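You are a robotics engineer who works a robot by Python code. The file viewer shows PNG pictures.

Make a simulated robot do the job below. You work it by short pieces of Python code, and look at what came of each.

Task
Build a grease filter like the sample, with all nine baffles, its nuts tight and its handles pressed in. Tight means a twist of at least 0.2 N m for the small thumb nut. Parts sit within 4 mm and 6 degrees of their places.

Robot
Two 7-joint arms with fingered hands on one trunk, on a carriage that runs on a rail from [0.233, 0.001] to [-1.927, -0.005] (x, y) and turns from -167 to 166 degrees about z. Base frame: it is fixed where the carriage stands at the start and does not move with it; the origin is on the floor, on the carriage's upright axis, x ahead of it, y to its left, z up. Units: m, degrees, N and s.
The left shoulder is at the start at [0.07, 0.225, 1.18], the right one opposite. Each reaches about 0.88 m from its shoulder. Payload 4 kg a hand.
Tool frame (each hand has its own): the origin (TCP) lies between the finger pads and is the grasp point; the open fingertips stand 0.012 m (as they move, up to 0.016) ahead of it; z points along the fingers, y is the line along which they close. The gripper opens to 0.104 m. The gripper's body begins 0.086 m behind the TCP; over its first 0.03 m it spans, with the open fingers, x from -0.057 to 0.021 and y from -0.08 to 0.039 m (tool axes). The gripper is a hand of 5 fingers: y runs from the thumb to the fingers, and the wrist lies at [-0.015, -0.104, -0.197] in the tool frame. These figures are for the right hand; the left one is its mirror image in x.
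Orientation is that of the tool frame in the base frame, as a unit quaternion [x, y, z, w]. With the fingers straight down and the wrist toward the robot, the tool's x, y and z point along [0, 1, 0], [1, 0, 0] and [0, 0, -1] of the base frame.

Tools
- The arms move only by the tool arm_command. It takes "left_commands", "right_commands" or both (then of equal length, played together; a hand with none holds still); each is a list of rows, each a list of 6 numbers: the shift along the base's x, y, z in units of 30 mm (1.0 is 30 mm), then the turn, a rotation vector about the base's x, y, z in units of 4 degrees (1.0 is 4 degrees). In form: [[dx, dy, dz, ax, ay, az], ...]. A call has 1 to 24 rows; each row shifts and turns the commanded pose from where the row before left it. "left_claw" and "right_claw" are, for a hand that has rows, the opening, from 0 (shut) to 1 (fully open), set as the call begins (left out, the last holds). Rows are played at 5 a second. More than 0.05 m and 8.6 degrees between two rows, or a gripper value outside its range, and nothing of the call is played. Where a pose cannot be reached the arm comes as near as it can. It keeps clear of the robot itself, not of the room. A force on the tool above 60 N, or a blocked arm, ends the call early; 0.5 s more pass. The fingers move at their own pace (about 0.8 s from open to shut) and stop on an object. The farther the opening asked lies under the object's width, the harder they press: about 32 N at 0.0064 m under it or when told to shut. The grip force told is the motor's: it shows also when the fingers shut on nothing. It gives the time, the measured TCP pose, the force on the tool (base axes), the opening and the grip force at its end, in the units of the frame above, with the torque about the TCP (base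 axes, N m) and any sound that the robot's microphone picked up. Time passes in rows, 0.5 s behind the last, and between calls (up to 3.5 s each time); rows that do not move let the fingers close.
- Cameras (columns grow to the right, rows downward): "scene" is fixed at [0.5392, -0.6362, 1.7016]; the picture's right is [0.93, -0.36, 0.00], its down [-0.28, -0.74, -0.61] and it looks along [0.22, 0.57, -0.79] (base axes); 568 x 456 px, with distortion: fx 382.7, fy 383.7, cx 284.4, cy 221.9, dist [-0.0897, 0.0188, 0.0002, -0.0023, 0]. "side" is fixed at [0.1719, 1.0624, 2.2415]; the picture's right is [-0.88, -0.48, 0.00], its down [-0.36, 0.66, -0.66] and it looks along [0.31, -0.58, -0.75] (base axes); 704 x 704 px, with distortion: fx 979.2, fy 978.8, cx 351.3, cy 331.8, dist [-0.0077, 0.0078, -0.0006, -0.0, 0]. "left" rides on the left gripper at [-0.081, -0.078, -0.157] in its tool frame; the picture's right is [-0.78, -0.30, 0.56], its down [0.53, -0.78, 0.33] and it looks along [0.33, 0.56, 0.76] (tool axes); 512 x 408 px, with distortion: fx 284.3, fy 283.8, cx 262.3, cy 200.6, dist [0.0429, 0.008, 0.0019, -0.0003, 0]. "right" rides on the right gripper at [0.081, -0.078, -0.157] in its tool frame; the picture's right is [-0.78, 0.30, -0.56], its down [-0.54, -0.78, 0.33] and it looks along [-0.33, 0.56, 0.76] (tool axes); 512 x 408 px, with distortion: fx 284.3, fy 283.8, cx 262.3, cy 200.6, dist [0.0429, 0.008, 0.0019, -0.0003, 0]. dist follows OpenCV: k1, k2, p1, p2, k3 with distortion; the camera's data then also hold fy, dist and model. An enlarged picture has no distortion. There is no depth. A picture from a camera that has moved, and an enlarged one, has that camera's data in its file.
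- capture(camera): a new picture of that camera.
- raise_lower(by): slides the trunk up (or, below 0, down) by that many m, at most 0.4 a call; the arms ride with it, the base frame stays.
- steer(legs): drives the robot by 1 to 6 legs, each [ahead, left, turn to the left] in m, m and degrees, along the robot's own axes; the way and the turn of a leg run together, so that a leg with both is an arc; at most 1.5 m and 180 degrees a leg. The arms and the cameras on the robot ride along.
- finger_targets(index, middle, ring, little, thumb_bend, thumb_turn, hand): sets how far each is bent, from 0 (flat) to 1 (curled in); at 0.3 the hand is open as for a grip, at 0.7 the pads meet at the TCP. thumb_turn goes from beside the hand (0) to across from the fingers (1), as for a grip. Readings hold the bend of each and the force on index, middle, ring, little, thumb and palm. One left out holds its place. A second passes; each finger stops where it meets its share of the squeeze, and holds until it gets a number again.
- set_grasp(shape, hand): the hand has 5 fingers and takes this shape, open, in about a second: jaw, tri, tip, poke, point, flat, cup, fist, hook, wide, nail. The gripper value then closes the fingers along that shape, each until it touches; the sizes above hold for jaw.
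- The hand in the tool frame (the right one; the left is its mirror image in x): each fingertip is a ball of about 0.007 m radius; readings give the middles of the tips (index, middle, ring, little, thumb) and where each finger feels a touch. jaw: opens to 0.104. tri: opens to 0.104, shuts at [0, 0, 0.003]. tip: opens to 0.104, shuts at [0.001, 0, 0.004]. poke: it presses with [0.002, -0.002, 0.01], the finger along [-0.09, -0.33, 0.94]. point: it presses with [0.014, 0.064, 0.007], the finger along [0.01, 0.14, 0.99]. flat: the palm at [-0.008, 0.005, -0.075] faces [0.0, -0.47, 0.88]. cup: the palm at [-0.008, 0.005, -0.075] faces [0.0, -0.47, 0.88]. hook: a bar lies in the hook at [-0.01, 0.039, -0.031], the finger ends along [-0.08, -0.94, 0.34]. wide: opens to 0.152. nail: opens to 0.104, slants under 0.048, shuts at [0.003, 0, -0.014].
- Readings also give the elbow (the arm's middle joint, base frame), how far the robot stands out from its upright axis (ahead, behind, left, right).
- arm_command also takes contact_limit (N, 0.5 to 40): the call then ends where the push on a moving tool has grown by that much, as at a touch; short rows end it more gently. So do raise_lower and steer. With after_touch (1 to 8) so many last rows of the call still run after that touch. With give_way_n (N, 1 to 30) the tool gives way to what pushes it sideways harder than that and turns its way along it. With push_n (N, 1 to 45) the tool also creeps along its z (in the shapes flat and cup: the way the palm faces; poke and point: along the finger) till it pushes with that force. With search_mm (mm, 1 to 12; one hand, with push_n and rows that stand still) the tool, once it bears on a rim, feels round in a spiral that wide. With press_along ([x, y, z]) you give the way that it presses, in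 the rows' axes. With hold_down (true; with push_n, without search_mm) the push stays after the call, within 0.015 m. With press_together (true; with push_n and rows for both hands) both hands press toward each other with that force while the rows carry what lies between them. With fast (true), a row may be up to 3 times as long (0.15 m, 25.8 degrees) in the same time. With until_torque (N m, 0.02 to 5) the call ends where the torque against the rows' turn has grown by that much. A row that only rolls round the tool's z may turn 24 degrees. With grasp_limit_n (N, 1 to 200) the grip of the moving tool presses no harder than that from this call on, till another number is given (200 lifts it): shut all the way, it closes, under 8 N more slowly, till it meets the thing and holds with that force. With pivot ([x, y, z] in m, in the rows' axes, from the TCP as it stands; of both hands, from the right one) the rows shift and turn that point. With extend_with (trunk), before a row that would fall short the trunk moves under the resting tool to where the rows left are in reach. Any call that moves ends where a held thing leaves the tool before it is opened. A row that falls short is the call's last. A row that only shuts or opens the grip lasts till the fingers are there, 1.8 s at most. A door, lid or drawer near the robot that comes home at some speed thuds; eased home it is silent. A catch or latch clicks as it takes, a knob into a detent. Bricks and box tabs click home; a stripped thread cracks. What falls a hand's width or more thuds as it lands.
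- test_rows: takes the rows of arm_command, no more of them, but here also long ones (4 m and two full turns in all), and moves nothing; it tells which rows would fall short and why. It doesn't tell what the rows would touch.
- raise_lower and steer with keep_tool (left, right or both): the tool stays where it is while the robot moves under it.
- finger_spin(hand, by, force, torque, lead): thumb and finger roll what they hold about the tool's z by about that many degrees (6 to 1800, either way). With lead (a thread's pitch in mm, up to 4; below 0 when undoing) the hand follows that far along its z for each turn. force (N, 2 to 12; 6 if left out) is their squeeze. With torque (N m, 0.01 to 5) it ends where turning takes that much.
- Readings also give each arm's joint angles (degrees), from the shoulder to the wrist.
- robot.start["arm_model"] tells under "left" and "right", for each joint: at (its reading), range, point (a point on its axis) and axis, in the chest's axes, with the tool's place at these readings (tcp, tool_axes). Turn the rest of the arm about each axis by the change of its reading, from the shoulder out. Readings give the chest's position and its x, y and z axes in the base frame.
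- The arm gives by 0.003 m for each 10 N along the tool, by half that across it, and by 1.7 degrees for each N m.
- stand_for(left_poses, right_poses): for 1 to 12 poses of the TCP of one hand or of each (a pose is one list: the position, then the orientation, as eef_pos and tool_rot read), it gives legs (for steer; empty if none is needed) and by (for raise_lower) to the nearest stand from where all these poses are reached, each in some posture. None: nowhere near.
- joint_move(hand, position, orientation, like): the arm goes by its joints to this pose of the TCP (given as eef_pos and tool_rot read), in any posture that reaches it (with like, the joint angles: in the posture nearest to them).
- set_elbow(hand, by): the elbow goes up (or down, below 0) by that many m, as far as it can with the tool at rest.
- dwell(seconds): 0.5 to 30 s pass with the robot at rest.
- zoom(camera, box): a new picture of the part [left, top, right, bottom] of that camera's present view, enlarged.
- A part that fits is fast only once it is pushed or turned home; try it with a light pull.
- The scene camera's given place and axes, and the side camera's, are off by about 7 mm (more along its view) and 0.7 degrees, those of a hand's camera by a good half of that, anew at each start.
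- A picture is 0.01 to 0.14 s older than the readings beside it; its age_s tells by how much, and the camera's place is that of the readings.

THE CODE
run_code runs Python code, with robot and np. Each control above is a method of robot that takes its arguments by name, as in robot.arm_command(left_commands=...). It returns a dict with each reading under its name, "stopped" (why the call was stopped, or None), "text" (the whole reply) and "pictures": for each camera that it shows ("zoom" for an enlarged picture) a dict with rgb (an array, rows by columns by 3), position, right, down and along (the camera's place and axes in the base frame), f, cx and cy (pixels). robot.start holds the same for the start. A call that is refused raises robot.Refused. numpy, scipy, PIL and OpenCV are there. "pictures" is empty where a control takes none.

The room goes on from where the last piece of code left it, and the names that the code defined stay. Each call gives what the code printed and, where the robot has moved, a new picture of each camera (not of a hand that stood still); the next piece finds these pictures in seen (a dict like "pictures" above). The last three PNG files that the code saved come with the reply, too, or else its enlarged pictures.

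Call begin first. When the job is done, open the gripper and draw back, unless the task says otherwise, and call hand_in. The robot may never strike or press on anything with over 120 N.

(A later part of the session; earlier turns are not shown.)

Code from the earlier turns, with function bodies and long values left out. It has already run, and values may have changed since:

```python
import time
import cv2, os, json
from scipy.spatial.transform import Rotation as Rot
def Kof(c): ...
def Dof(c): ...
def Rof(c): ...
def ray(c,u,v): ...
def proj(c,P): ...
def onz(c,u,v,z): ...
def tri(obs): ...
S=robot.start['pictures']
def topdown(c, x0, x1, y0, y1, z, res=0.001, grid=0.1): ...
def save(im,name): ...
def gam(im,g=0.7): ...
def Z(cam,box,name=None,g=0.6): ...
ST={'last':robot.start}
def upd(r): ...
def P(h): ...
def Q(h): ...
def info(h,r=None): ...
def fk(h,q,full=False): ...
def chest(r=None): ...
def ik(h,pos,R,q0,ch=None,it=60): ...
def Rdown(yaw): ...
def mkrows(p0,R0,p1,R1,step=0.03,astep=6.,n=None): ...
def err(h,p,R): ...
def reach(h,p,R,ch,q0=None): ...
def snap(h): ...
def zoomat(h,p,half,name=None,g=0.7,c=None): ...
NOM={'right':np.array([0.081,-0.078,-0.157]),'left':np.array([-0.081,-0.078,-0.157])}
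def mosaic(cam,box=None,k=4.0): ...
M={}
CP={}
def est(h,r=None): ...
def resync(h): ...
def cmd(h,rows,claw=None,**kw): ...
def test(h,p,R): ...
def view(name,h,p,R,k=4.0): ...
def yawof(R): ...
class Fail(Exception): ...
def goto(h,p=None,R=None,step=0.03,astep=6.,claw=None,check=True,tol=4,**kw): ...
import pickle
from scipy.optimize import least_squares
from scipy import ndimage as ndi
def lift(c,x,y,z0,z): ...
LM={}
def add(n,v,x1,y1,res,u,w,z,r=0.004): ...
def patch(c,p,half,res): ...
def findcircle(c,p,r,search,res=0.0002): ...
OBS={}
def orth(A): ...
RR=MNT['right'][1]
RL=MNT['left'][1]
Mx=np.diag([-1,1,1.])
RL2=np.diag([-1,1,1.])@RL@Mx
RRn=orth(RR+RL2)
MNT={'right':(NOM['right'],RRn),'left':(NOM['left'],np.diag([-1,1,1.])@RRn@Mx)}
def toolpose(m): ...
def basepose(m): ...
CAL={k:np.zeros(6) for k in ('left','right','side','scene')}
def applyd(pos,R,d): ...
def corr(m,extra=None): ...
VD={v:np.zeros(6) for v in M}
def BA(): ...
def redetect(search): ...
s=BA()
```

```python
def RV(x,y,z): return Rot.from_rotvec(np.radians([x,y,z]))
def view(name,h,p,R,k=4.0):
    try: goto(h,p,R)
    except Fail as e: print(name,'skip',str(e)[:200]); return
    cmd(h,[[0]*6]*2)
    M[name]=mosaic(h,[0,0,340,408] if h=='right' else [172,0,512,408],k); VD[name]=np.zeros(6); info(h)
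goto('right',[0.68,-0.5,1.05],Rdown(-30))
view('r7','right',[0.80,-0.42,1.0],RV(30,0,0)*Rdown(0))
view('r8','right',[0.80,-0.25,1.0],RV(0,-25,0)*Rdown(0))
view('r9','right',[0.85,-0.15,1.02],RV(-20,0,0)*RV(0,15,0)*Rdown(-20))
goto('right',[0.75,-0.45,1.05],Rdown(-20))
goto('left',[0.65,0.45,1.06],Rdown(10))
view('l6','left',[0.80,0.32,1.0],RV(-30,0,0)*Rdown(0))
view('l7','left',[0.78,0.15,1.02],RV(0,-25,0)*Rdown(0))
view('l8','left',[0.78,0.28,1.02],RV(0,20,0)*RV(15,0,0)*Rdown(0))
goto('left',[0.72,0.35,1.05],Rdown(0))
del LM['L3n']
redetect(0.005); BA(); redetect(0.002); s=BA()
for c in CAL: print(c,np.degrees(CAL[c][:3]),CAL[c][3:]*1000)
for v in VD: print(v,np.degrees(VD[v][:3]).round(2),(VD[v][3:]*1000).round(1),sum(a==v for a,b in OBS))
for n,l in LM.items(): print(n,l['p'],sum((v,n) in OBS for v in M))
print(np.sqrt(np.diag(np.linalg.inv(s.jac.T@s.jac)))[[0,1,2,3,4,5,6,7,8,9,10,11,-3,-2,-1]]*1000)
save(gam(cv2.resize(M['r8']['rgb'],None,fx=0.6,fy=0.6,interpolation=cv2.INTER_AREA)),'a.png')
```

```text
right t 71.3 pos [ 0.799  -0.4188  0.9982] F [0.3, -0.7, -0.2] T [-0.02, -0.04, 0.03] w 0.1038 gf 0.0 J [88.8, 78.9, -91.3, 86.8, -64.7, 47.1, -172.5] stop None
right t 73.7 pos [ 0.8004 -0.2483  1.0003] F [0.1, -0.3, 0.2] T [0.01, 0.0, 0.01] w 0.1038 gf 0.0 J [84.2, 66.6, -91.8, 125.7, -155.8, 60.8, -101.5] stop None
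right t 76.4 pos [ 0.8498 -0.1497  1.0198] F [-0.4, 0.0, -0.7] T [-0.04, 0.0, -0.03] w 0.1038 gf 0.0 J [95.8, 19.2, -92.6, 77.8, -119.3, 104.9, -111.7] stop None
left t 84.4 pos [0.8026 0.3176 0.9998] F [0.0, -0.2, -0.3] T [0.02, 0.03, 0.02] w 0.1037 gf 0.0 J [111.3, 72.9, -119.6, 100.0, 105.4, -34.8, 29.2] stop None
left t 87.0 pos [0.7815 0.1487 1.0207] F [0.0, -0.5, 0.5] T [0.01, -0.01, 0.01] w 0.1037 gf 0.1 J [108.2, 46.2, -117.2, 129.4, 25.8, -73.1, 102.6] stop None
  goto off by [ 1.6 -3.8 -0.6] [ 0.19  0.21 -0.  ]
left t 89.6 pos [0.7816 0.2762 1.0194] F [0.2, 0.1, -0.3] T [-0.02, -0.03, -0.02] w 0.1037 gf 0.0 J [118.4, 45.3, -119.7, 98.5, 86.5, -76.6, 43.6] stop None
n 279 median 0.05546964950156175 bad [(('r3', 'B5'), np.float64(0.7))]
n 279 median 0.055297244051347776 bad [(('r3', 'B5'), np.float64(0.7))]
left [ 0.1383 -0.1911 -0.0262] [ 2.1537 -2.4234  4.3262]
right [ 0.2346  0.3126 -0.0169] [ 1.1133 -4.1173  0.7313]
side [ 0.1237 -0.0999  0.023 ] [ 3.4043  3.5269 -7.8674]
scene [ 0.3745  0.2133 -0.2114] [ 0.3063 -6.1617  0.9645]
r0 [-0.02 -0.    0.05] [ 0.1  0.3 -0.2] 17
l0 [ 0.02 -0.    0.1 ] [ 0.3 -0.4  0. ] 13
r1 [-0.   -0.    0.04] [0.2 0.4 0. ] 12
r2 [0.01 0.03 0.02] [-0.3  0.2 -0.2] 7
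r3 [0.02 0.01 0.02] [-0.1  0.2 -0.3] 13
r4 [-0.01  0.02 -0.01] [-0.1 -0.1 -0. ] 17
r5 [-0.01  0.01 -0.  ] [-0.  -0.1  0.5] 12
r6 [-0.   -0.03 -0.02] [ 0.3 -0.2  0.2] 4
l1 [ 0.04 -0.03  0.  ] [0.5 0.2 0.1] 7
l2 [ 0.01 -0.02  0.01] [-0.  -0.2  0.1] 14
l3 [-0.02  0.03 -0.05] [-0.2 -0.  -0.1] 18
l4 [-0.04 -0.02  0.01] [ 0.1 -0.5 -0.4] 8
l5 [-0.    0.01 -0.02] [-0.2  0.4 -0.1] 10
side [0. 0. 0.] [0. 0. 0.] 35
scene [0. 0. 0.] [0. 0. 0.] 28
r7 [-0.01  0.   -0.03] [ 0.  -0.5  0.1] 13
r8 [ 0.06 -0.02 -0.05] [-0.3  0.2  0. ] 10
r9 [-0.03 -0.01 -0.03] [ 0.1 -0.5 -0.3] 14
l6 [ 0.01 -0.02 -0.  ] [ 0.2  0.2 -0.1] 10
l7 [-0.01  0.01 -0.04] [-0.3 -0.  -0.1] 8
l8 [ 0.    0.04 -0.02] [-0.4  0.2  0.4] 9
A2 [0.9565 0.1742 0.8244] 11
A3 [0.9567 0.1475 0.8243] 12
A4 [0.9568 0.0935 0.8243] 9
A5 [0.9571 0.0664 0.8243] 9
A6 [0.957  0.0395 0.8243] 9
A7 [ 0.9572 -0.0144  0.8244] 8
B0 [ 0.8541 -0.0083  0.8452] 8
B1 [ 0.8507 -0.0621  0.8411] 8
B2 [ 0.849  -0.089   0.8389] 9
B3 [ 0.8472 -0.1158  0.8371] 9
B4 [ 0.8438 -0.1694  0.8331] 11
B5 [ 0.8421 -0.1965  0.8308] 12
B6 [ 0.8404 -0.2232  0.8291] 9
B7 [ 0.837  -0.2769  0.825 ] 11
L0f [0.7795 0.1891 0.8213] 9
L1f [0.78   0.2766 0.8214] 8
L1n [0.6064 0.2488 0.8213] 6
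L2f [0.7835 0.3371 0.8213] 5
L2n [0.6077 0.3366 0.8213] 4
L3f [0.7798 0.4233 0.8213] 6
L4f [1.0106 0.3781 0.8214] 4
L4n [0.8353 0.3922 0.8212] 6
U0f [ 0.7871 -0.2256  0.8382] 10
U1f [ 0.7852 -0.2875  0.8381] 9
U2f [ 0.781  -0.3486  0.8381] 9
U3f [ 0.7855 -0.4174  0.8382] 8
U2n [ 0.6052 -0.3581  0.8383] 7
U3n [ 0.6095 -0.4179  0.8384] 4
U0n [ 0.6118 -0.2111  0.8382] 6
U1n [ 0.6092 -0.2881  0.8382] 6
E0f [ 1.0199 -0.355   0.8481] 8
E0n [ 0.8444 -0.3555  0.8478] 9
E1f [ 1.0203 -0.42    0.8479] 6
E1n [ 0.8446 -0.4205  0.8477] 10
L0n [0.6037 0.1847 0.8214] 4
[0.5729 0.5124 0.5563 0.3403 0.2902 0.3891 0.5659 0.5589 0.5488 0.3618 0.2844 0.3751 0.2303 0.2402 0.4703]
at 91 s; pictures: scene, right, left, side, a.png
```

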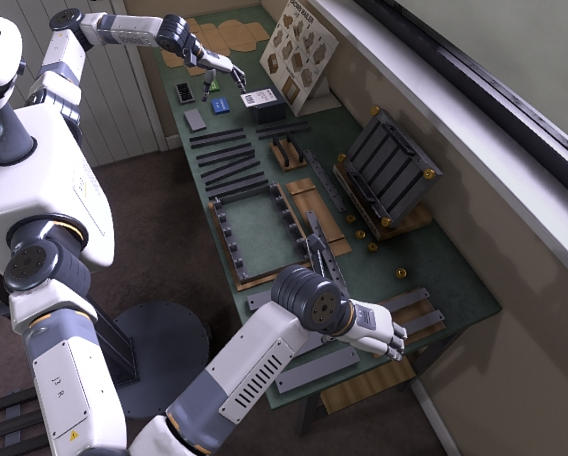

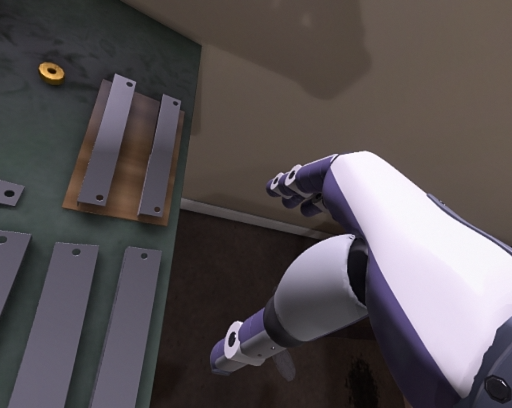

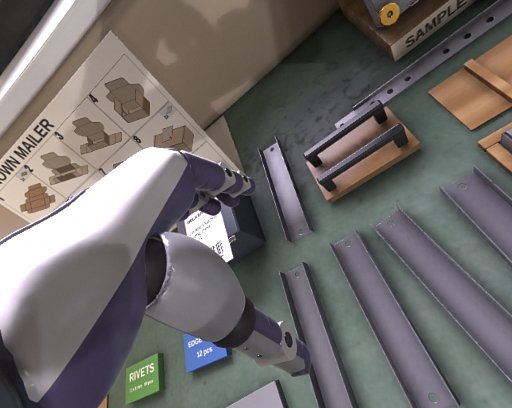

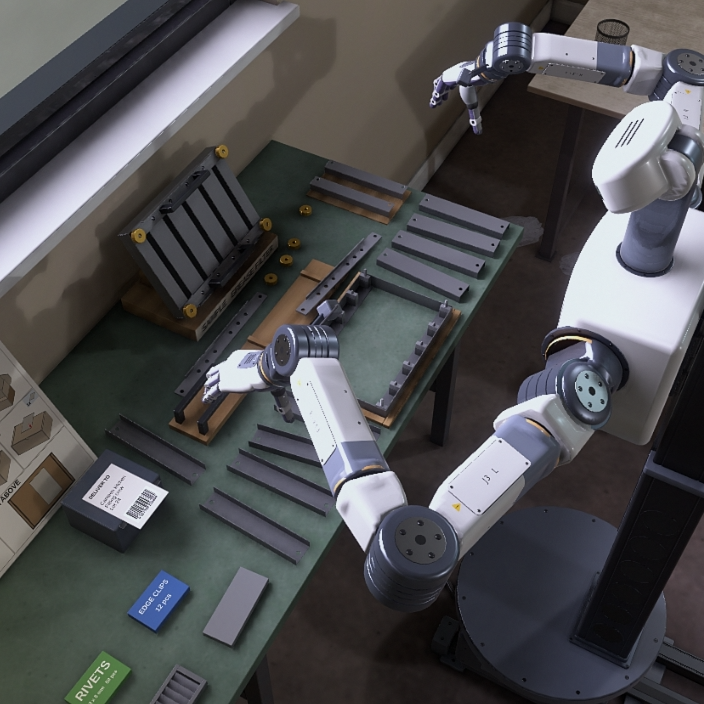

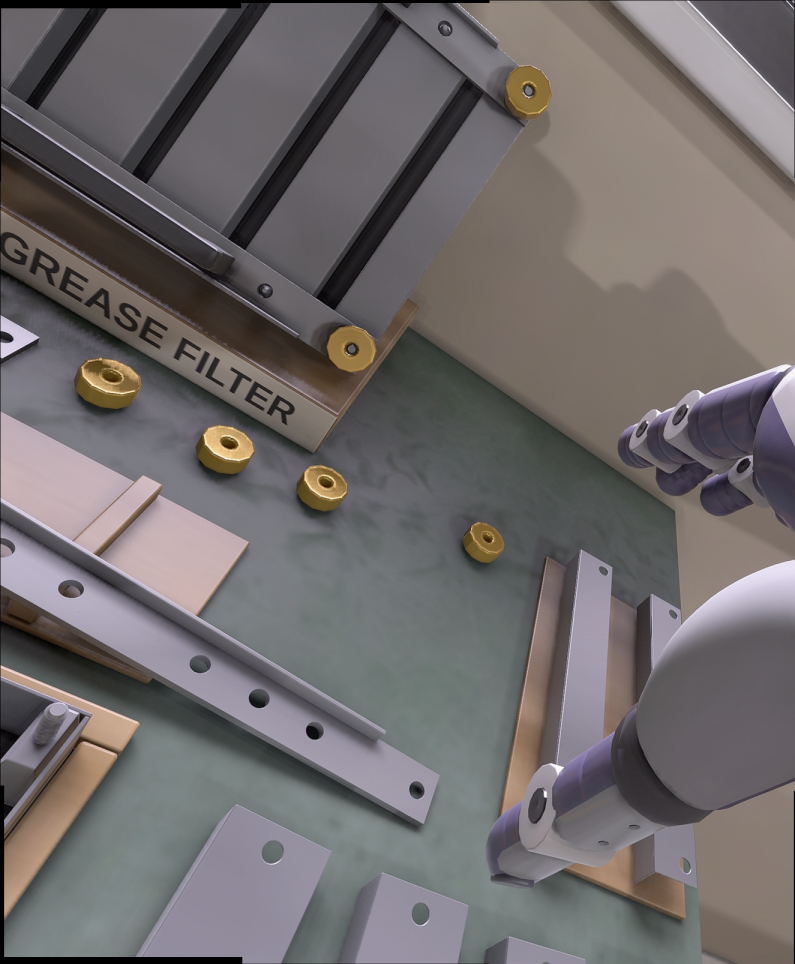

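```python
pickle.dump((M,CAL,VD,MNT,LM),open('M.pkl','wb'))
C={v:corr(M[v],VD[v]) for v in M}
def gridpatch(c,p,half,res,g=0.7,label='',tick=0.005,marks=()):
    im=gam(patch(c,p,half,res),g).copy(); n=im.shape[0]
    for k in np.arange(-int(half/tick),int(half/tick)+1):
        a=int(round(n/2-0.5+k*tick/res)); L=10 if k==0 else 5
        for q0,q1 in(((a,0),(a,L)),((0,a),(L,a)),((a,n-1),(a,n-1-L)),((n-1,a),(n-1-L,a))): cv2.line(im,q0,q1,(255,255,0),1)
    cv2.drawMarker(im,(n//2,n//2),(255,0,0),cv2.MARKER_CROSS,7,1)
    for q,r in marks:
        o=np.array(c['position']);q=np.array(q); w=o+(q-o)*(p[2]-o[2])/(q[2]-o[2])
        cv2.circle(im,(int(round(((p[1]-w[1])/res+n/2-.5)*16)),int(round(((p[0]-w[0])/res+n/2-.5)*16))),int(r/res*16),(0,255,0),1,cv2.LINE_AA,4)
    cv2.putText(im,label,(12,22),0,0.45,(0,255,255),1); return im
def sheet(ims,cols,name):
    h=max(i.shape[0] for i in ims);w=max(i.shape[1] for i in ims); rows=-(-len(ims)//cols); o=np.zeros((rows*(h+2),cols*(w+2),3),np.uint8)
    for k,i in enumerate(ims): o[k//cols*(h+2):k//cols*(h+2)+i.shape[0],k%cols*(w+2):k%cols*(w+2)+i.shape[1]]=i
    save(o,name)
def sees(c,p,mg=20):
    q=(np.array(p)-c['position'])@c['along']
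    uv=proj(c,p)[0];H,W=c['rgb'].shape[:2]; return q>0 and mg<uv[0]<W-mg and mg<uv[1]<H-mg and c['rgb'][int(uv[1]),int(uv[0])].max()>0
ims=[]
for p in ([0.787,-0.039,0.85],[0.611,-0.039,0.85],[0.787,-0.147,0.85]):
    for v in ['r0','r4','l2','l3','side']:
        ims.append(gridpatch(C[v],p,0.022,0.00016,label=v))
sheet(ims,5,'a.png')
```

```text
at 91 s; pictures: a.png
```

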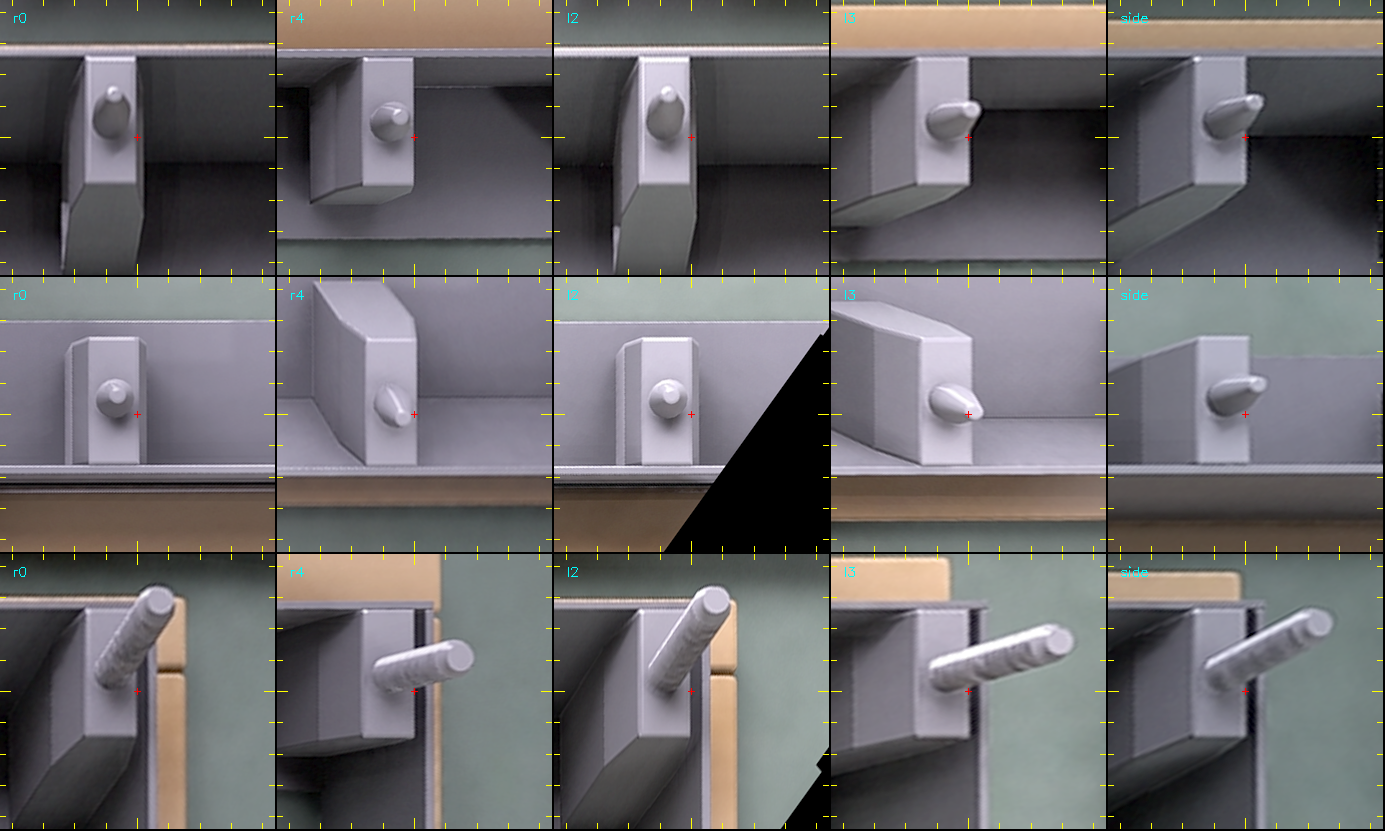

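```python
def multi(p,r,cams,search=0.003,it=3,res=0.00012,minsc=0.5,verbose=False):
    p=np.array(p,float)
    for k in range(it):
        ob=[]
        for v,c in cams.items():
            if not sees(c,p): continue
            o=findcircle(c,p,r,search if k==0 else min(search,0.0015),res)
            if o and o[1]>minsc: ob.append((v,c,*proj(c,o[0])[0]))
        while True:
            if len(ob)<2: return None,[o[0] for o in ob]
            q,e=tri([o[1:] for o in ob])
            if max(e)<0.0004 or len(ob)<=2: break
            ob.pop(int(np.argmax(e)))
        p=q
    return p,[(o[0],round(x*1000,2)) for o,x in zip(ob,e)]
for nm,p in dict(FR=[0.790,-0.1427,0.8665],FL=[0.7893,0.1273,0.8665],NR=[0.614,-0.143,0.8665],NL=[0.6133,0.127,0.8665]).items():
    print(nm,multi(p,0.002,C,0.0025))
for y in (0.073,0.019,-0.035,-0.089):
    for x in (0.7897,0.6136): print(multi([x,y,0.8565],0.0011,C,0.0015,minsc=0.4))
NUT={}
for i,(u,w) in enumerate([(686,163),(809,164),(913,140)]): NUT[i]=lift(M['r0'],1.05-w*0.0005,0.28-u*0.0005,0.828,0.828)
ims=[]
for p in ([0.9605,-0.0625,0.832],[1.001,-0.272,0.832]):
    for v in [v for v in ['r0','r1','r2','r3','r5','r8','l2','l3','side','scene'] if sees(C[v],p)][:6]:
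        ims.append(gridpatch(C[v],p,0.022,0.0002,label=v))
sheet(ims,6,'a.png')
```

```text
FR (array([ 0.7895, -0.1426,  0.8685]), [('r0', 0.02), ('r3', 0.04), ('r4', 0.09), ('l2', 0.13), ('l3', 0.07), ('side', 0.04), ('scene', 0.1), ('r8', 0.09), ('r9', 0.1)])
FL (array([0.7888, 0.1272, 0.8684]), [('r0', 0.06), ('l0', 0.12), ('r5', 0.15), ('l2', 0.12), ('l3', 0.03), ('l5', 0.06), ('side', 0.05), ('scene', 0.13), ('l6', 0.14), ('l7', 0.17), ('l8', 0.08)])
NR (array([ 0.6136, -0.1431,  0.8686]), [('r0', 0.02), ('r4', 0.04), ('r6', 0.01), ('l3', 0.03), ('side', 0.03), ('scene', 0.04)])
NL (array([0.6129, 0.1267, 0.8685]), [('l2', 0.03), ('l5', 0.1), ('side', 0.07), ('scene', 0.14)])
(array([0.7889, 0.0733, 0.8577]), [('r0', 0.28), ('r5', 0.23), ('l2', 0.21), ('l3', 0.18), ('l5', 0.01), ('side', 0.1), ('scene', 0.23), ('l6', 0.07), ('l7', 0.18)])
(array([0.6131, 0.0727, 0.8574]), [('r4', 0.29), ('l2', 0.2), ('l3', 0.09), ('l5', 0.35), ('side', 0.12), ('scene', 0.15)])
(array([0.789 , 0.0192, 0.8576]), [('r0', 0.18), ('r4', 0.19), ('r5', 0.13), ('l2', 0.11), ('l3', 0.05), ('l5', 0.1), ('side', 0.07), ('scene', 0.08)])
(array([0.6132, 0.0187, 0.8574]), [('r0', 0.1), ('r4', 0.18), ('l2', 0.24), ('l3', 0.07), ('side', 0.21), ('scene', 0.27)])
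(array([ 0.7892, -0.0347,  0.8576]), [('r0', 0.08), ('r4', 0.13), ('r5', 0.1), ('l2', 0.17), ('l3', 0.15), ('l5', 0.08), ('side', 0.08), ('scene', 0.19)])
(array([ 0.6134, -0.0352,  0.8574]), [('r0', 0.12), ('r4', 0.06), ('l2', 0.25), ('l3', 0.13), ('l5', 0.21), ('side', 0.11), ('scene', 0.16)])
(array([ 0.7894, -0.0886,  0.8576]), [('r0', 0.2), ('r4', 0.23), ('r5', 0.12), ('l2', 0.19), ('l3', 0.07), ('side', 0.02), ('scene', 0.23), ('r9', 0.05)])
(array([ 0.6136, -0.0892,  0.8574]), [('r0', 0.24), ('r4', 0.08), ('r6', 0.2), ('l3', 0.05), ('side', 0.09), ('scene', 0.08)])
at 91 s; pictures: a.png
```

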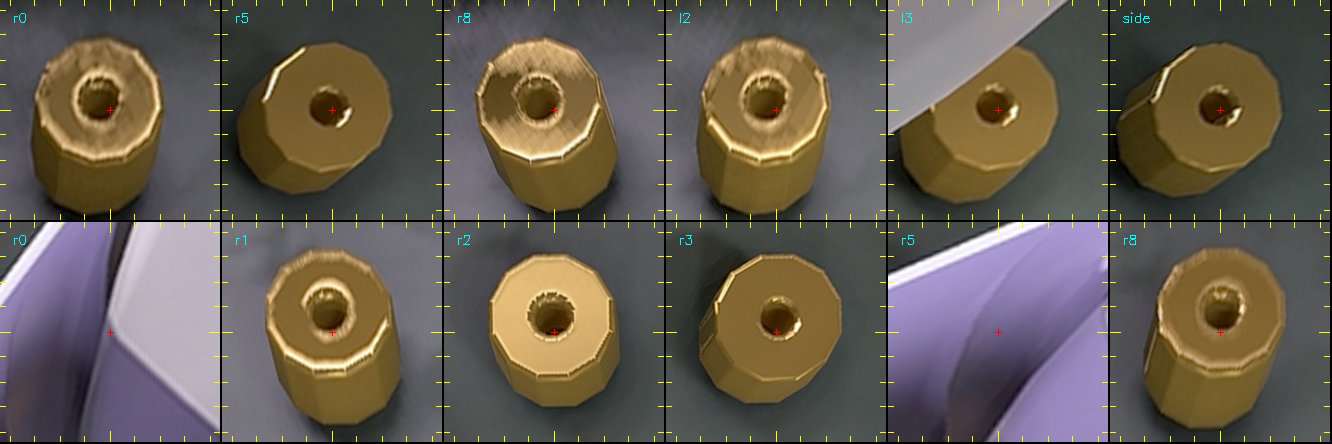

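```python
FC=np.array([0.7012,-0.00795]); FY=0.15
def fr(u,v,z): 
    a=np.radians(FY); return np.array([FC[0]+u*np.cos(a)-v*np.sin(a),FC[1]+u*np.sin(a)+v*np.cos(a),z])
def still(h,n=3,claw=None,**kw): return cmd(h,[[0]*6]*n,claw,**kw)
def shape(h,s): return upd(robot.set_grasp(shape=s,hand=h))
def tips(h): return np.array(ST['last'][h+'_fingertips'])
def hinfo(h):
    r=ST['last']; print(r[h+'_shape'],'w',r[h+'_gripper_width'],'gf',r[h+'_finger_force'],'bend',r[h+'_bend'],'ff',r[h+'_finger forces'],'tips',(tips(h)*1000).round(1).tolist())
goto('right',[0.74,-0.15,1.0],Rdown(-90))
ims=[]
def fixedzoom(cam,p,half):
    c=corr(dict(S[cam],cam=cam)); uv=proj(c,p)[0]; s=half/((np.array(p)-c['position'])@c['along'])*c['f']; H,W=S[cam]['rgb'].shape[:2]
    sx=s*W/H; b=np.array([uv[0]-sx,uv[1]-s,uv[0]+sx,uv[1]+s]); b[[0,2]]-=min(0,b[0])+max(0,b[2]-W); b[[1,3]]-=min(0,b[1])+max(0,b[3]-H)
    z=robot.zoom(camera=cam,box=[int(round(x)) for x in b])['pictures']['zoom']; z['cam']=cam; return corr(z)
def handzoom(h,p,half):
    c=robot.capture(camera=h)['pictures'][h]; rd={a:ST['last'][a] for a in (h+'_eef_pos',h+'_tool_rot')}
    c=corr(dict(c,cam=h,read=rd)); uv=proj(c,p)[0]; dep=(np.array(p)-c['position'])@c['along']; s=half/dep*c['f']; H,W=c['rgb'].shape[:2]
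    if dep<0.03 or not(0<uv[0]<W and 0<uv[1]<H): return None
    s=min(max(s,H/12),H/2); sx=s*W/H; b=np.array([uv[0]-sx,uv[1]-s,uv[0]+sx,uv[1]+s]); b[[0,2]]-=min(0,b[0])+max(0,b[2]-W); b[[1,3]]-=min(0,b[1])+max(0,b[3]-H)
    z=robot.zoom(camera=h,box=[int(round(x)) for x in b])['pictures']['zoom']; z['cam']=h; z['read']=rd; return corr(z)
def look(cam,p,half): return fixedzoom(cam,p,half) if cam in('side','scene') else handzoom(cam,p,half)
for s in ('tri','tip','nail'):
    shape('right',s)
    for w in (0.05,0.040,0.024,0.008,0.0):
        still('right',5,w/0.104); hinfo('right')
        if w in(0.040,0.0): ims.append(gam(cv2.resize(look('right',P('right'),0.05)['rgb'],None,fx=.8,fy=.8,interpolation=cv2.INTER_AREA)))
sheet([ims[i] for i in (0,2,4,1,3,5)],3,'a.png')
```

```text
tri w 0.0483 gf 0.1 bend [0.51, 0.51, 0.95, 0.96, 0.52, 1.0] ff [0.1, 0.0, 0.0, 0.0, 0.0, 0.0] tips [[8.2, 32.8, 4.3], [-8.9, 32.4, 4.8], [-24.6, -6.7, -56.4], [-36.6, -7.2, -61.8], [-0.5, -33.4, 3.2]]
tri w 0.0398 gf 0.0 bend [0.55, 0.55, 0.95, 0.96, 0.54, 1.0] ff [0.0, 0.0, 0.1, 0.1, 0.0, 0.0] tips [[8.3, 27.4, 3.6], [-8.4, 26.2, 4.8], [-24.6, -6.7, -56.4], [-36.4, -8.1, -61.5], [-0.1, -27.7, 2.8]]
tri w 0.0237 gf 0.1 bend [0.61, 0.61, 0.95, 0.96, 0.61, 1.0] ff [0.0, 0.1, 0.1, 0.0, 0.0, 0.0] tips [[9.0, 18.9, 3.8], [-9.4, 20.0, 4.5], [-24.6, -6.7, -56.4], [-36.4, -8.1, -61.5], [0.4, -20.4, 3.5]]
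tri w 0.008 gf 0.0 bend [0.67, 0.67, 0.95, 0.96, 0.67, 1.0] ff [0.0, 0.0, 0.0, 0.1, 0.0, 0.1] tips [[8.9, 10.5, 3.8], [-9.1, 10.9, 4.4], [-24.6, -6.7, -56.4], [-36.4, -8.1, -61.5], [-0.2, -11.9, 3.6]]
tri w 0.0 gf 32.1 bend [0.71, 0.72, 1.0, 1.0, 0.75, 1.0] ff [0.1, 0.1, 0.1, 0.1, 0.1, 0.0] tips [[9.0, 1.7, 3.5], [-9.6, 0.6, 2.0], [-25.3, -6.6, -65.8], [-37.4, -6.5, -70.4], [-1.2, 2.1, 0.0]]
tip w 0.0502 gf 0.1 bend [0.5, 0.93, 0.95, 0.96, 0.51, 1.0] ff [0.1, 0.1, 0.0, 0.0, 0.0, 0.0] tips [[0.1, 32.0, 4.8], [-8.6, -4.0, -47.6], [-25.3, -7.0, -54.7], [-35.9, -7.8, -62.4], [-0.2, -33.1, 3.4]]
tip w 0.038 gf 0.1 bend [0.54, 0.93, 0.95, 0.96, 0.55, 1.0] ff [0.0, 0.0, 0.1, 0.1, 0.0, 0.0] tips [[-0.6, 27.2, 3.4], [-8.6, -4.0, -47.6], [-25.3, -7.0, -54.7], [-35.9, -7.8, -62.4], [-0.1, -27.8, 3.8]]
tip w 0.0225 gf 0.1 bend [0.6, 0.93, 0.95, 0.96, 0.61, 1.0] ff [0.0, 0.0, 0.0, 0.0, 0.1, 0.1] tips [[0.0, 18.9, 3.8], [-8.6, -4.0, -47.6], [-25.3, -7.0, -54.7], [-37.0, -9.2, -61.0], [-0.3, -20.7, 3.0]]
tip w 0.0075 gf 0.0 bend [0.66, 0.93, 0.95, 0.96, 0.67, 1.0] ff [0.0, 0.0, 0.0, 0.1, 0.0, 0.1] tips [[0.4, 10.9, 3.8], [-8.6, -4.0, -47.6], [-25.3, -7.0, -54.7], [-36.6, -7.0, -63.0], [-0.5, -11.7, 2.2]]
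tip w 0.0 gf 32.2 bend [0.77, 0.98, 1.0, 1.0, 0.81, 1.0] ff [0.0, 0.0, 0.1, 0.1, 0.1, 0.1] tips [[4.1, -14.6, -4.5], [-8.8, -0.1, -55.3], [-24.7, -6.3, -63.9], [-35.8, -5.4, -70.0], [-6.1, 11.6, -5.7]]
nail w 0.05 gf 0.1 bend [0.58, 0.93, 0.95, 0.96, 0.38, 1.0] ff [0.0, 0.1, 0.0, 0.1, 0.0, 0.1] tips [[1.4, 32.1, -12.4], [-9.6, -3.2, -47.0], [-25.0, -6.5, -55.1], [-35.9, -7.9, -62.0], [1.2, -31.9, -13.7]]
nail w 0.0394 gf 0.1 bend [0.64, 0.93, 0.95, 0.96, 0.43, 1.0] ff [0.0, 0.1, 0.0, 0.0, 0.0, 0.0] tips [[1.0, 27.3, -14.5], [-9.6, -3.2, -47.0], [-25.0, -6.5, -55.1], [-35.9, -7.9, -62.0], [1.4, -27.5, -14.7]]
nail w 0.0249 gf 0.0 bend [0.71, 0.93, 0.95, 0.96, 0.5, 1.0] ff [0.0, 0.1, 0.1, 0.0, 0.0, 0.0] tips [[1.9, 19.0, -13.9], [-9.6, -3.2, -47.0], [-25.0, -6.5, -55.1], [-36.4, -7.8, -61.5], [1.9, -20.4, -15.0]]
nail w 0.0078 gf 0.1 bend [0.74, 0.93, 0.95, 0.96, 0.5, 1.0] ff [0.0, 0.0, 0.0, 0.1, 0.1, 0.0] tips [[3.3, 10.7, -14.3], [-9.6, -3.2, -47.0], [-25.0, -6.5, -55.1], [-36.1, -8.4, -61.6], [3.0, -12.2, -15.3]]
nail w 0.0003 gf 32.1 bend [0.77, 0.99, 1.0, 1.0, 0.52, 1.0] ff [0.1, 0.0, 0.0, 0.0, 0.0, 0.0] tips [[3.5, 3.4, -13.8], [-7.7, -4.4, -56.6], [-25.1, -6.7, -62.4], [-36.5, -8.1, -68.4], [1.5, -5.6, -15.1]]
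at 125 s; pictures: scene, right, side, a.png
```

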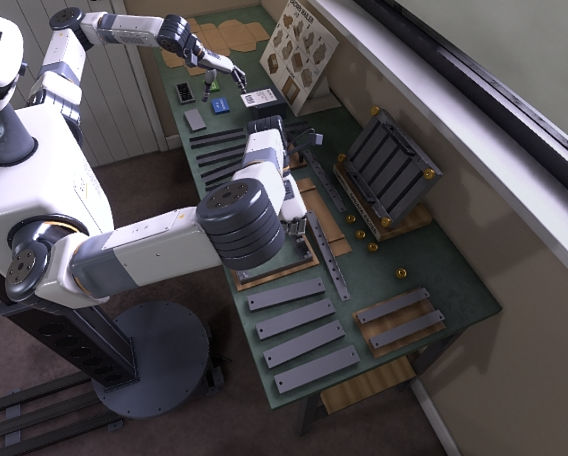

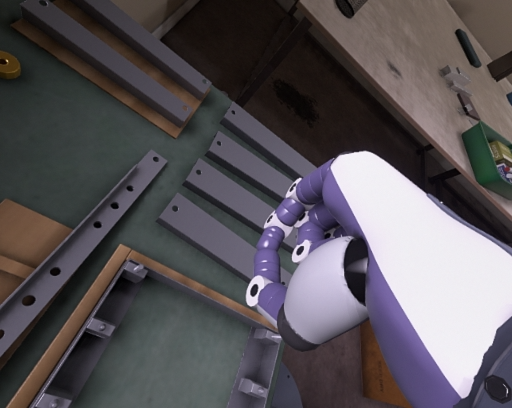

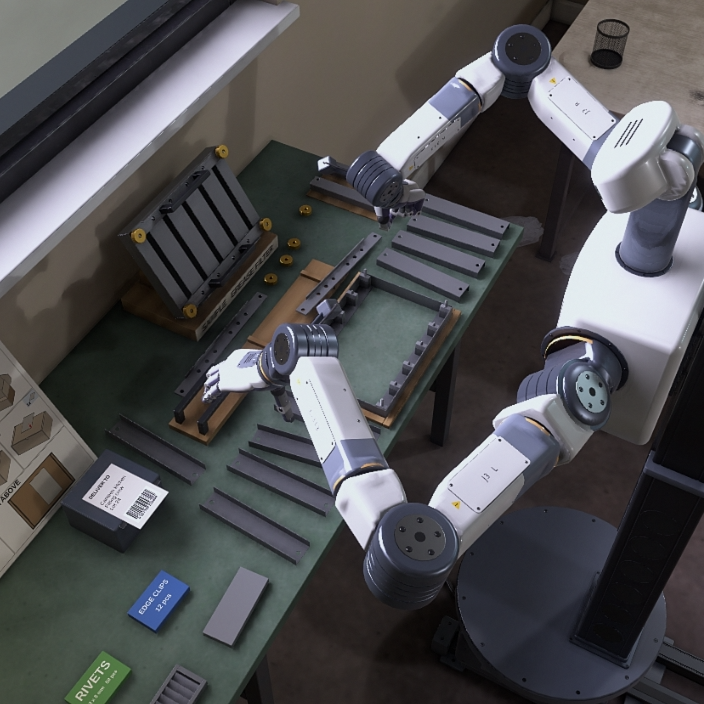

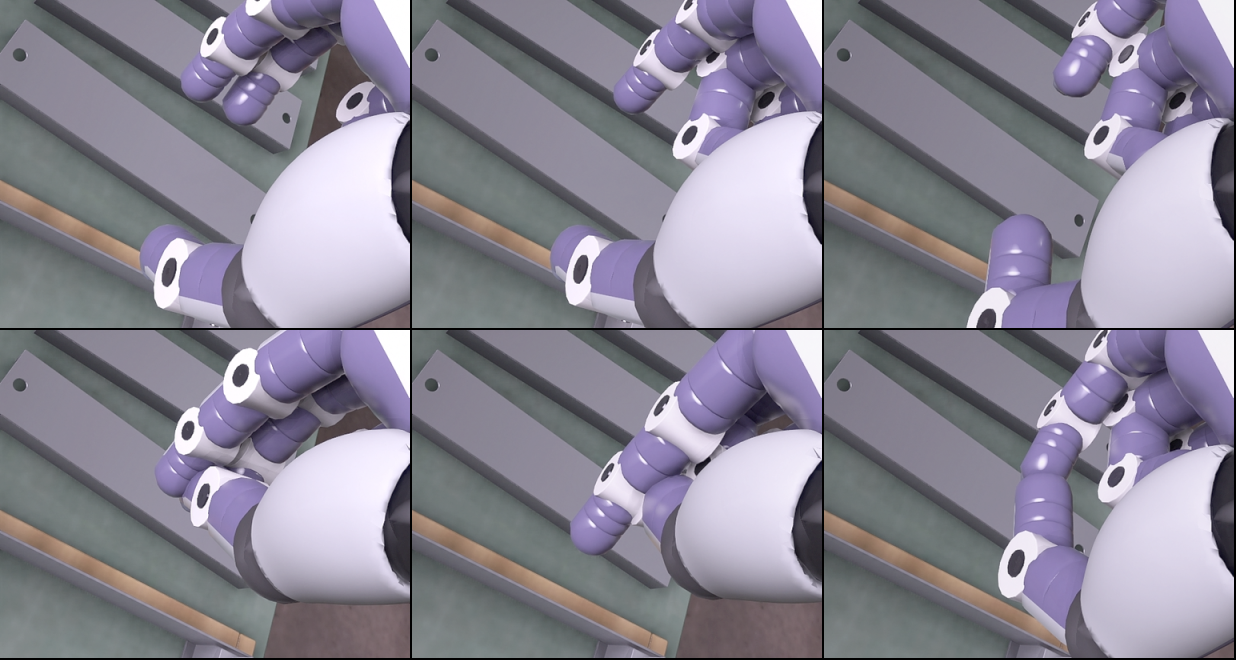

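```python
still('right',4,0.4); shape('right','tri'); still('right',4,0.5)
ims=[]
for v,p in [('l0',[0.7835,0.3371,0.8382]),('l1',[0.7835,0.3371,0.8382]),('r1',[0.7852,-0.2875,0.8382]),
            ('r1',[0.8444,-0.3555,0.8479]),('scene',[0.8444,-0.3555,0.8479]),('r0',[0.9572,0.0,0.8243]),
            ('l2',[0.9572,0.0,0.838]),('r5',[0.9572,0.0,0.838]),('l3',[0.7888,0.1272,0.8515])]:
    ims.append(gridpatch(C[v],p,0.03,0.00015,label=v+str(p)))
sheet(ims,3,'a.png')
```

```text
at 132 s; pictures: scene, right, side, a.png
```

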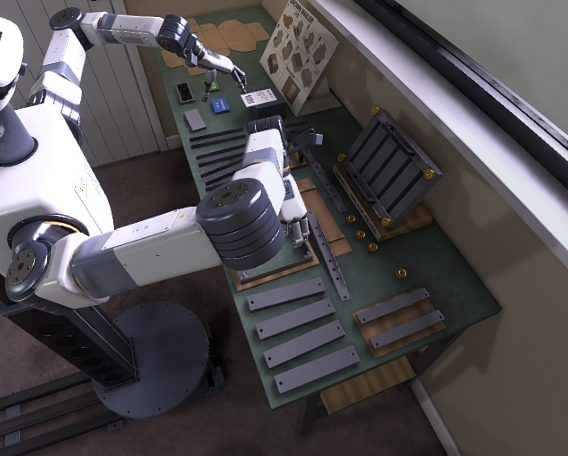

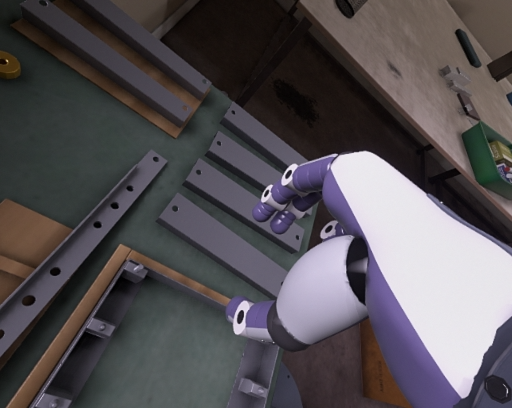

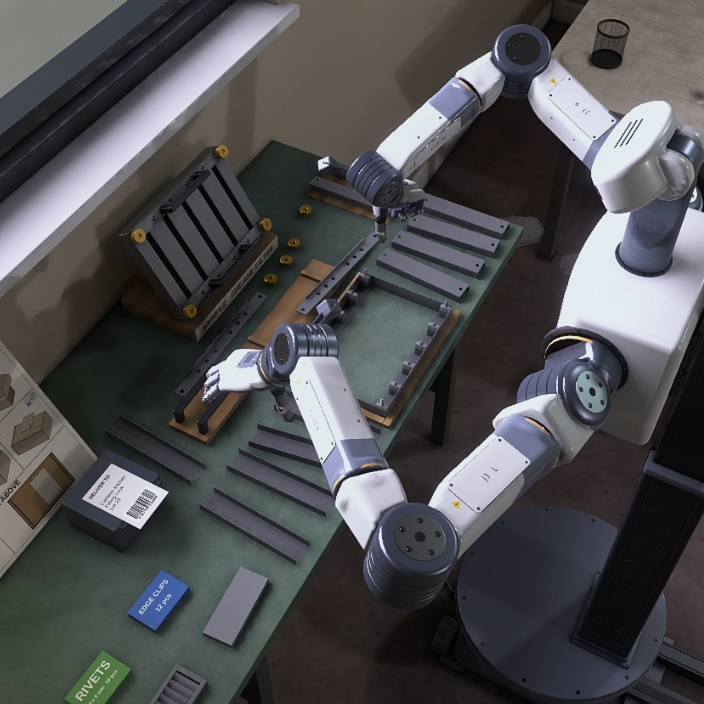

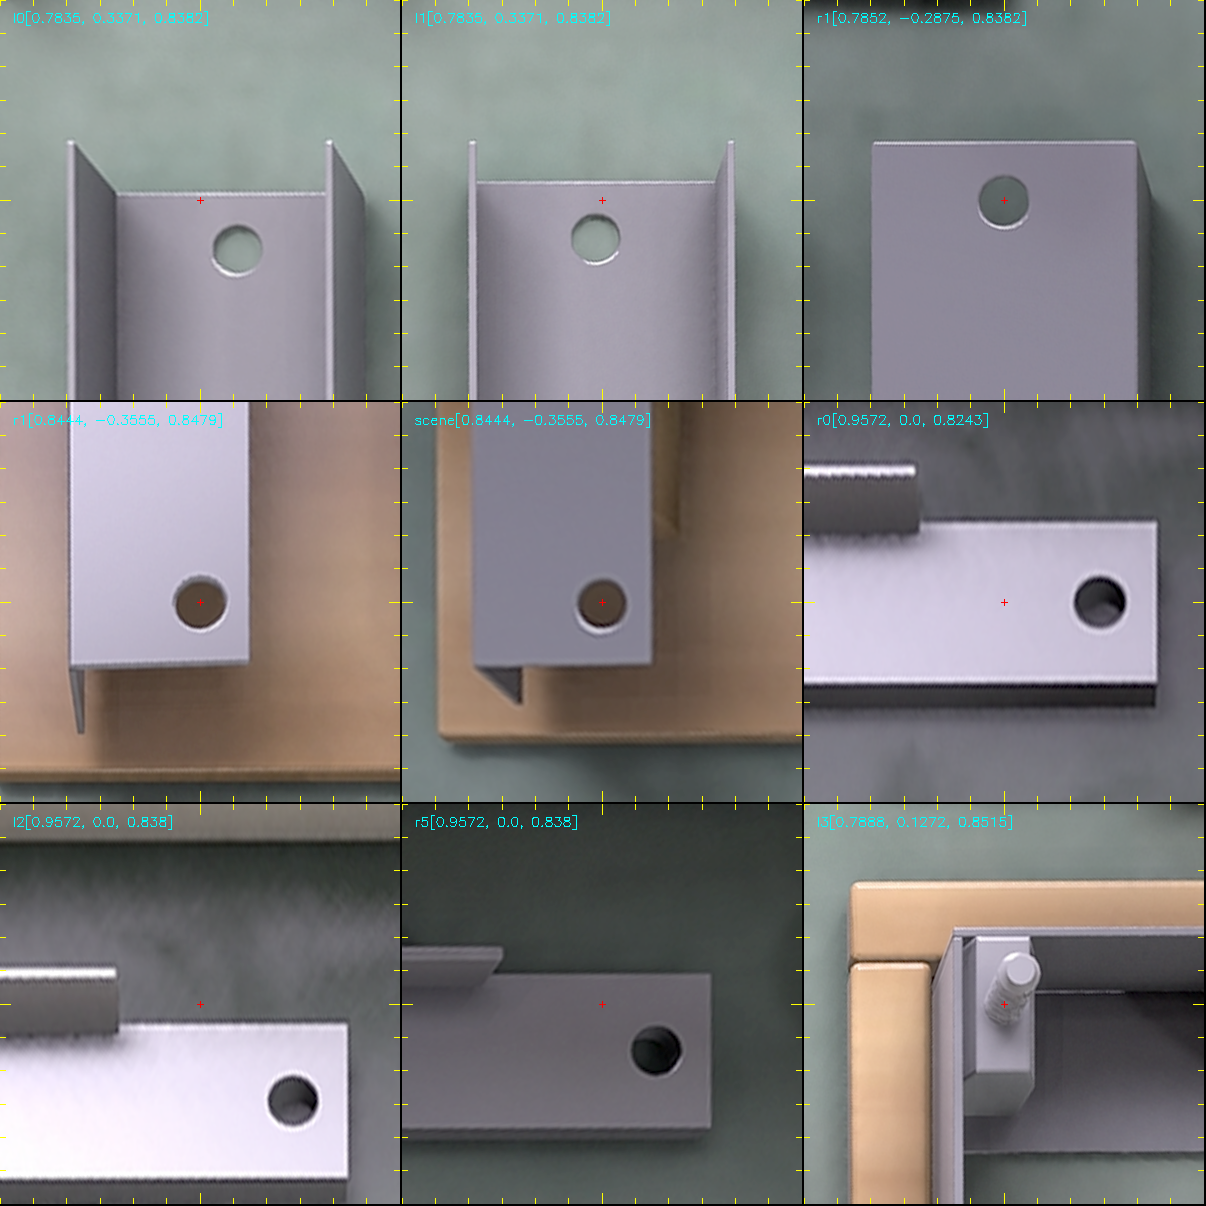

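```python
def seg(a,b,nrm,step=2.0,w=1.):
    a=np.array(a,float);b=np.array(b,float);L=np.linalg.norm(b-a);n=max(2,int(L/step)); t=(np.arange(n)+.5)/n
    nr=np.array(nrm,float).reshape(-1,3); nr=np.vstack([nr,nr])[:2]
    return np.c_[(a+np.outer(t,b-a))/1000,np.tile((b-a)/L,(n,1)),np.tile(nr.ravel(),(n,1)),np.full(n,w)]
def circ(c,r,n=28,w=1.5):
    a=np.arange(n)*2*np.pi/n; return np.c_[(np.array(c)+r*np.c_[np.cos(a),np.sin(a),0*a])/1000,-np.sin(a),np.cos(a),0*a,np.tile([0,0,1,0,0,1],(n,1)),np.full(n,w)]
UP=[0,0,1]
MOD={}
MOD['L']=np.vstack([circ([s*88,0,0],3.8) for s in(1,-1)]+[seg([-97,s*y,16.8],[97,s*y,16.8],UP,3) for s in(1,-1) for y in(20,18.8)]+[seg([s*97,-18.8,0],[s*97,18.8,0],UP,1.5) for s in(1,-1)]+[seg([s*97,t*19.4,0],[s*97,t*19.4,16.8],UP,1.5,.5) for s in(1,-1) for t in(1,-1)]+[seg([-97,s*20,-1.2],[97,s*20,-1.2],[0,s,0],3) for s in(1,-1)])
MOD['U']=np.vstack([circ([s*88,0,0],3.8) for s in(1,-1)]+[seg([-97,s*20,0],[97,s*20,0],UP,2) for s in(1,-1)]+[seg([s*97,-20,0],[s*97,20,0],UP,1.5) for s in(1,-1)]+[seg([s*97,t*20,0],[s*97,t*20,-18],[0,t,0],1.5) for s in(1,-1) for t in(1,-1)]+[seg([-97,s*20,-18],[97,s*20,-18],[0,s,0],3) for s in(1,-1)])
MOD['E']=np.vstack([circ([s*88,0,0],3.8) for s in(1,-1)]+[seg([-97,y,0],[97,y,0],UP,2) for y in(20,-7.3)]+[seg([s*97,-7.3,0],[s*97,20,0],UP,1.5) for s in(1,-1)]+[seg([s*97,20,0],[s*97,20,-18],[0,1,0],1.5) for s in(1,-1)]+[seg([-97,20,-18],[97,20,-18],[0,1,0],3)])
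# strip: length along x, lip on -y side (yaw 90 => lip toward +X)
MOD['S']=np.vstack([circ([s*x,0,0],3.85,20) for s in(1,-1) for x in(135,81,54,27)]+[seg([-143.5,12,0],[143.5,12,0],UP,3)]+[seg([s*143.5,-12,0],[s*143.5,12,0],UP,1.5) for s in(1,-1)]+[seg([s*143.5,-12,0],[s*108,-12,0],UP,2) for s in(1,-1)]+[seg([-107.5,y,8],[107.5,y,8],UP,4) for y in(-12,-10)])
def prep(c,p,sig):
    mmpx=((np.array(p)-c['position'])@c['along'])/c['f']; key=('g',sig)
    if key not in c:
        g=np.sqrt(c['rgb'].astype(np.float32)+4); s=max(0.8,sig/1000/mmpx); g=cv2.GaussianBlur(g,(0,0),s)
        c[key]=np.dstack([np.gradient(g,axis=1),np.gradient(g,axis=0)]).astype(np.float32)*s
    return c[key]
def pinh(c,X):
    q=(X-c['position'])@Rof(c).T; return q[...,:2]/q[...,2:]*c['f']+[c['cx'],c['cy']]
def fitpose(mod,p0,R0,cams,sp=(2,2,2),sr=(3,3,2),sigs=(1.0,0.45,0.2),N=160,its=(10,8,8),seed=0,verbose=False):
    m=MOD[mod] if isinstance(mod,str) else mod; rng=np.random.default_rng(seed); R0m=R0.as_matrix(); p0=np.array(p0,float)
    X0=m[:,:3]@R0m.T+p0; T0=m[:,3:6]@R0m.T; D=[]
    for c in cams:
        if c is None: continue
        uv=pinh(c,X0);H,W=c['rgb'].shape[:2]; vd=c['position']-X0; vd/=np.linalg.norm(vd,axis=1,keepdims=True)
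        ok=(uv[:,0]>6)&(uv[:,0]<W-6)&(uv[:,1]>6)&(uv[:,1]<H-6)&(np.maximum((m[:,6:9]@R0m.T*vd).sum(1),(m[:,9:12]@R0m.T*vd).sum(1))>0.08)&((X0-c['position'])@c['along']>0)
        if ok.sum()<8: continue
        t=pinh(c,X0[ok]+T0[ok]*1e-4)-uv[ok]; t/=np.linalg.norm(t,axis=1,keepdims=True); D.append((c,ok,t.astype(np.float32),X0[ok].mean(0)))
    def score(xs,sig,parts=False):
        Rm=R0m@Rot.from_rotvec(np.radians(xs[:,3:])).as_matrix(); pp=p0+xs[:,:3]@R0m.T/1000; sc=[]
        for c,ok,t,ctr in D:
            X=np.einsum('kij,nj->kni',Rm,m[ok,:3])+pp[:,None]; uv=pinh(c,X).astype(np.float32); G=prep(c,ctr,sig)
            gx=cv2.remap(G[...,:3].copy() if ('gx',sig) not in c else c['gx',sig],uv[...,0],uv[...,1],cv2.INTER_LINEAR)
            if ('gx',sig) not in c: c['gx',sig]=G[...,:3].copy(); c['gy',sig]=G[...,3:].copy()
            gy=cv2.remap(c['gy',sig],uv[...,0],uv[...,1],cv2.INTER_LINEAR)
            a=np.linalg.norm(-gx*t[:,1,None]+gy*t[:,0,None],axis=2); b=np.linalg.norm(gx*t[:,0,None]+gy*t[:,1,None],axis=2)
            e=np.sqrt(np.maximum(a-1.5*b,0))*m[ok,12]; sc.append(e.sum(1) if not parts else e.mean(1))
        return np.array(sc) if parts else np.sum(sc,0)
    s0=np.r_[sp,sr].astype(float)+1e-4; mu=np.zeros(6); cov=np.diag(s0**2)
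    for k,(sig,it) in enumerate(zip(sigs,its)):
        if k: cov=cov+np.diag(np.minimum(s0,np.r_[[sig*1.2]*3,sig*2.5,sig*.7,sig*.7])**2)
        for i in range(it):
            xs=rng.multivariate_normal(mu,cov,N*(3 if k==0 and i<2 else 1)); xs[0]=mu; sc=score(xs,sig)-0.5*((xs/s0)**2).sum(1)*0.5
            el=xs[np.argsort(-sc)[:N//8]]; d=el-mu; cov=0.35*cov+0.65*d.T@d/len(el); mu=el.mean(0)
    R=R0*Rot.from_rotvec(np.radians(mu[3:])); p=p0+R0m@mu[:3]/1000
    q=score(mu[None],sigs[-1],True)[:,0]
    if verbose: print('  fit d',mu.round(2),'sd',np.sqrt(np.diag(cov)).round(2),'q',[(d[0]['cam'],round(float(x),2)) for d,x in zip(D,q)])
    for c,*_ in D:
        for k in [k for k in c if isinstance(k,tuple)]: del c[k]
    return p,R
def overlay(c,mod,p,R,size=400,g=0.7,col=(0,255,0),extra=()):
    im=gam(c['rgb'],g); s=size/im.shape[0]; im=cv2.resize(im,None,fx=s,fy=s,interpolation=cv2.INTER_AREA)
    for md,pp,RR_,cl in ([(mod,p,R,col)] if mod is not None else [])+list(extra):
        m=MOD[md] if isinstance(md,str) else md
        for u in (pinh(c,RR_.apply(m[:,:3])+pp)+.5)*s-.5:
            if abs(u).max()<5000: cv2.circle(im,(int(u[0]*16),int(u[1]*16)),9,cl,-1,cv2.LINE_AA,4)
    cv2.putText(im,c['cam'],(5,15),0,0.45,(0,255,255),1); return im
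def RZ(a): return Rot.from_euler('z',a,degrees=True)
def eul(R): return R.as_euler('xyz',degrees=True).round(2)
def frompair(f,n): d=f-n; return (f+n)/2,RZ(np.degrees(np.arctan2(d[1],d[0])))
PART={}
for k in ('L0','L1','L2','L4','U0','U1','U2','U3','E0','E1'): PART[k]=frompair(LM[k+'f']['p'],LM[k+'n']['p'])
t0=time.time()
PART['L3']=fitpose('L',[0.692,0.429,0.8213],RZ(-3.5),[C['l1'],C['side'],C['l6']],verbose=True); print(time.time()-t0)
print(fitpose('L',PART['L2'][0]+[0.002,-0.002,0.002],RZ(1.5)*RV(3,0,0),[C['l0'],C['scene']],verbose=True)[0])
print(fitpose('E',PART['E0'][0]+[0.002,-0.002,0.002],RZ(1.5)*RV(3,0,0),[C['r1'],C['side']],verbose=True)[0])
for k in PART: print(k,PART[k][0],eul(PART[k][1]))
```

```text
fit d [-0.04  0.04  0.16  0.08  0.07 -0.19] sd [0.02 0.03 0.05 0.09 0.03 0.02] q [('left', 1.08), ('side', 0.96), ('left', 1.05)]
8.161062955856323
  fit d [-1.92  2.16 -2.57 -2.86 -0.19 -1.4 ] sd [0.02 0.02 0.04 0.06 0.05 0.02] q [('left', 1.04), ('scene', 0.98)]
[0.6956 0.337  0.8208]
  fit d [-1.96  1.68 -2.12 -6.52  0.11 -1.31] sd [0.04 0.01 0.03 0.12 0.02 0.01] q [('right', 1.55), ('side', 0.96)]
[ 0.9322 -0.3556  0.8479]
L0 [0.6916 0.1869 0.8214] [0.   0.   1.45]
L1 [0.6932 0.2627 0.8213] [0.  0.  9.1]
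L2 [0.6956 0.3368 0.8213] [0.   0.   0.16]
L4 [0.923  0.3852 0.8213] [ 0.    0.   -4.63]
U0 [ 0.6995 -0.2183  0.8382] [ 0.    0.   -4.72]
U1 [ 0.6972 -0.2878  0.8381] [0.   0.   0.18]
U2 [ 0.6931 -0.3533  0.8382] [0.   0.   3.09]
U3 [ 0.6975 -0.4177  0.8383] [0.   0.   0.16]
E0 [ 0.9322 -0.3553  0.8479] [0.   0.   0.16]
E1 [ 0.9324 -0.4203  0.8478] [0.   0.   0.17]
L3 [0.692  0.429  0.8215] [ 0.08  0.07 -3.69]
at 132 s; pictures: none, as the robot has not moved
```

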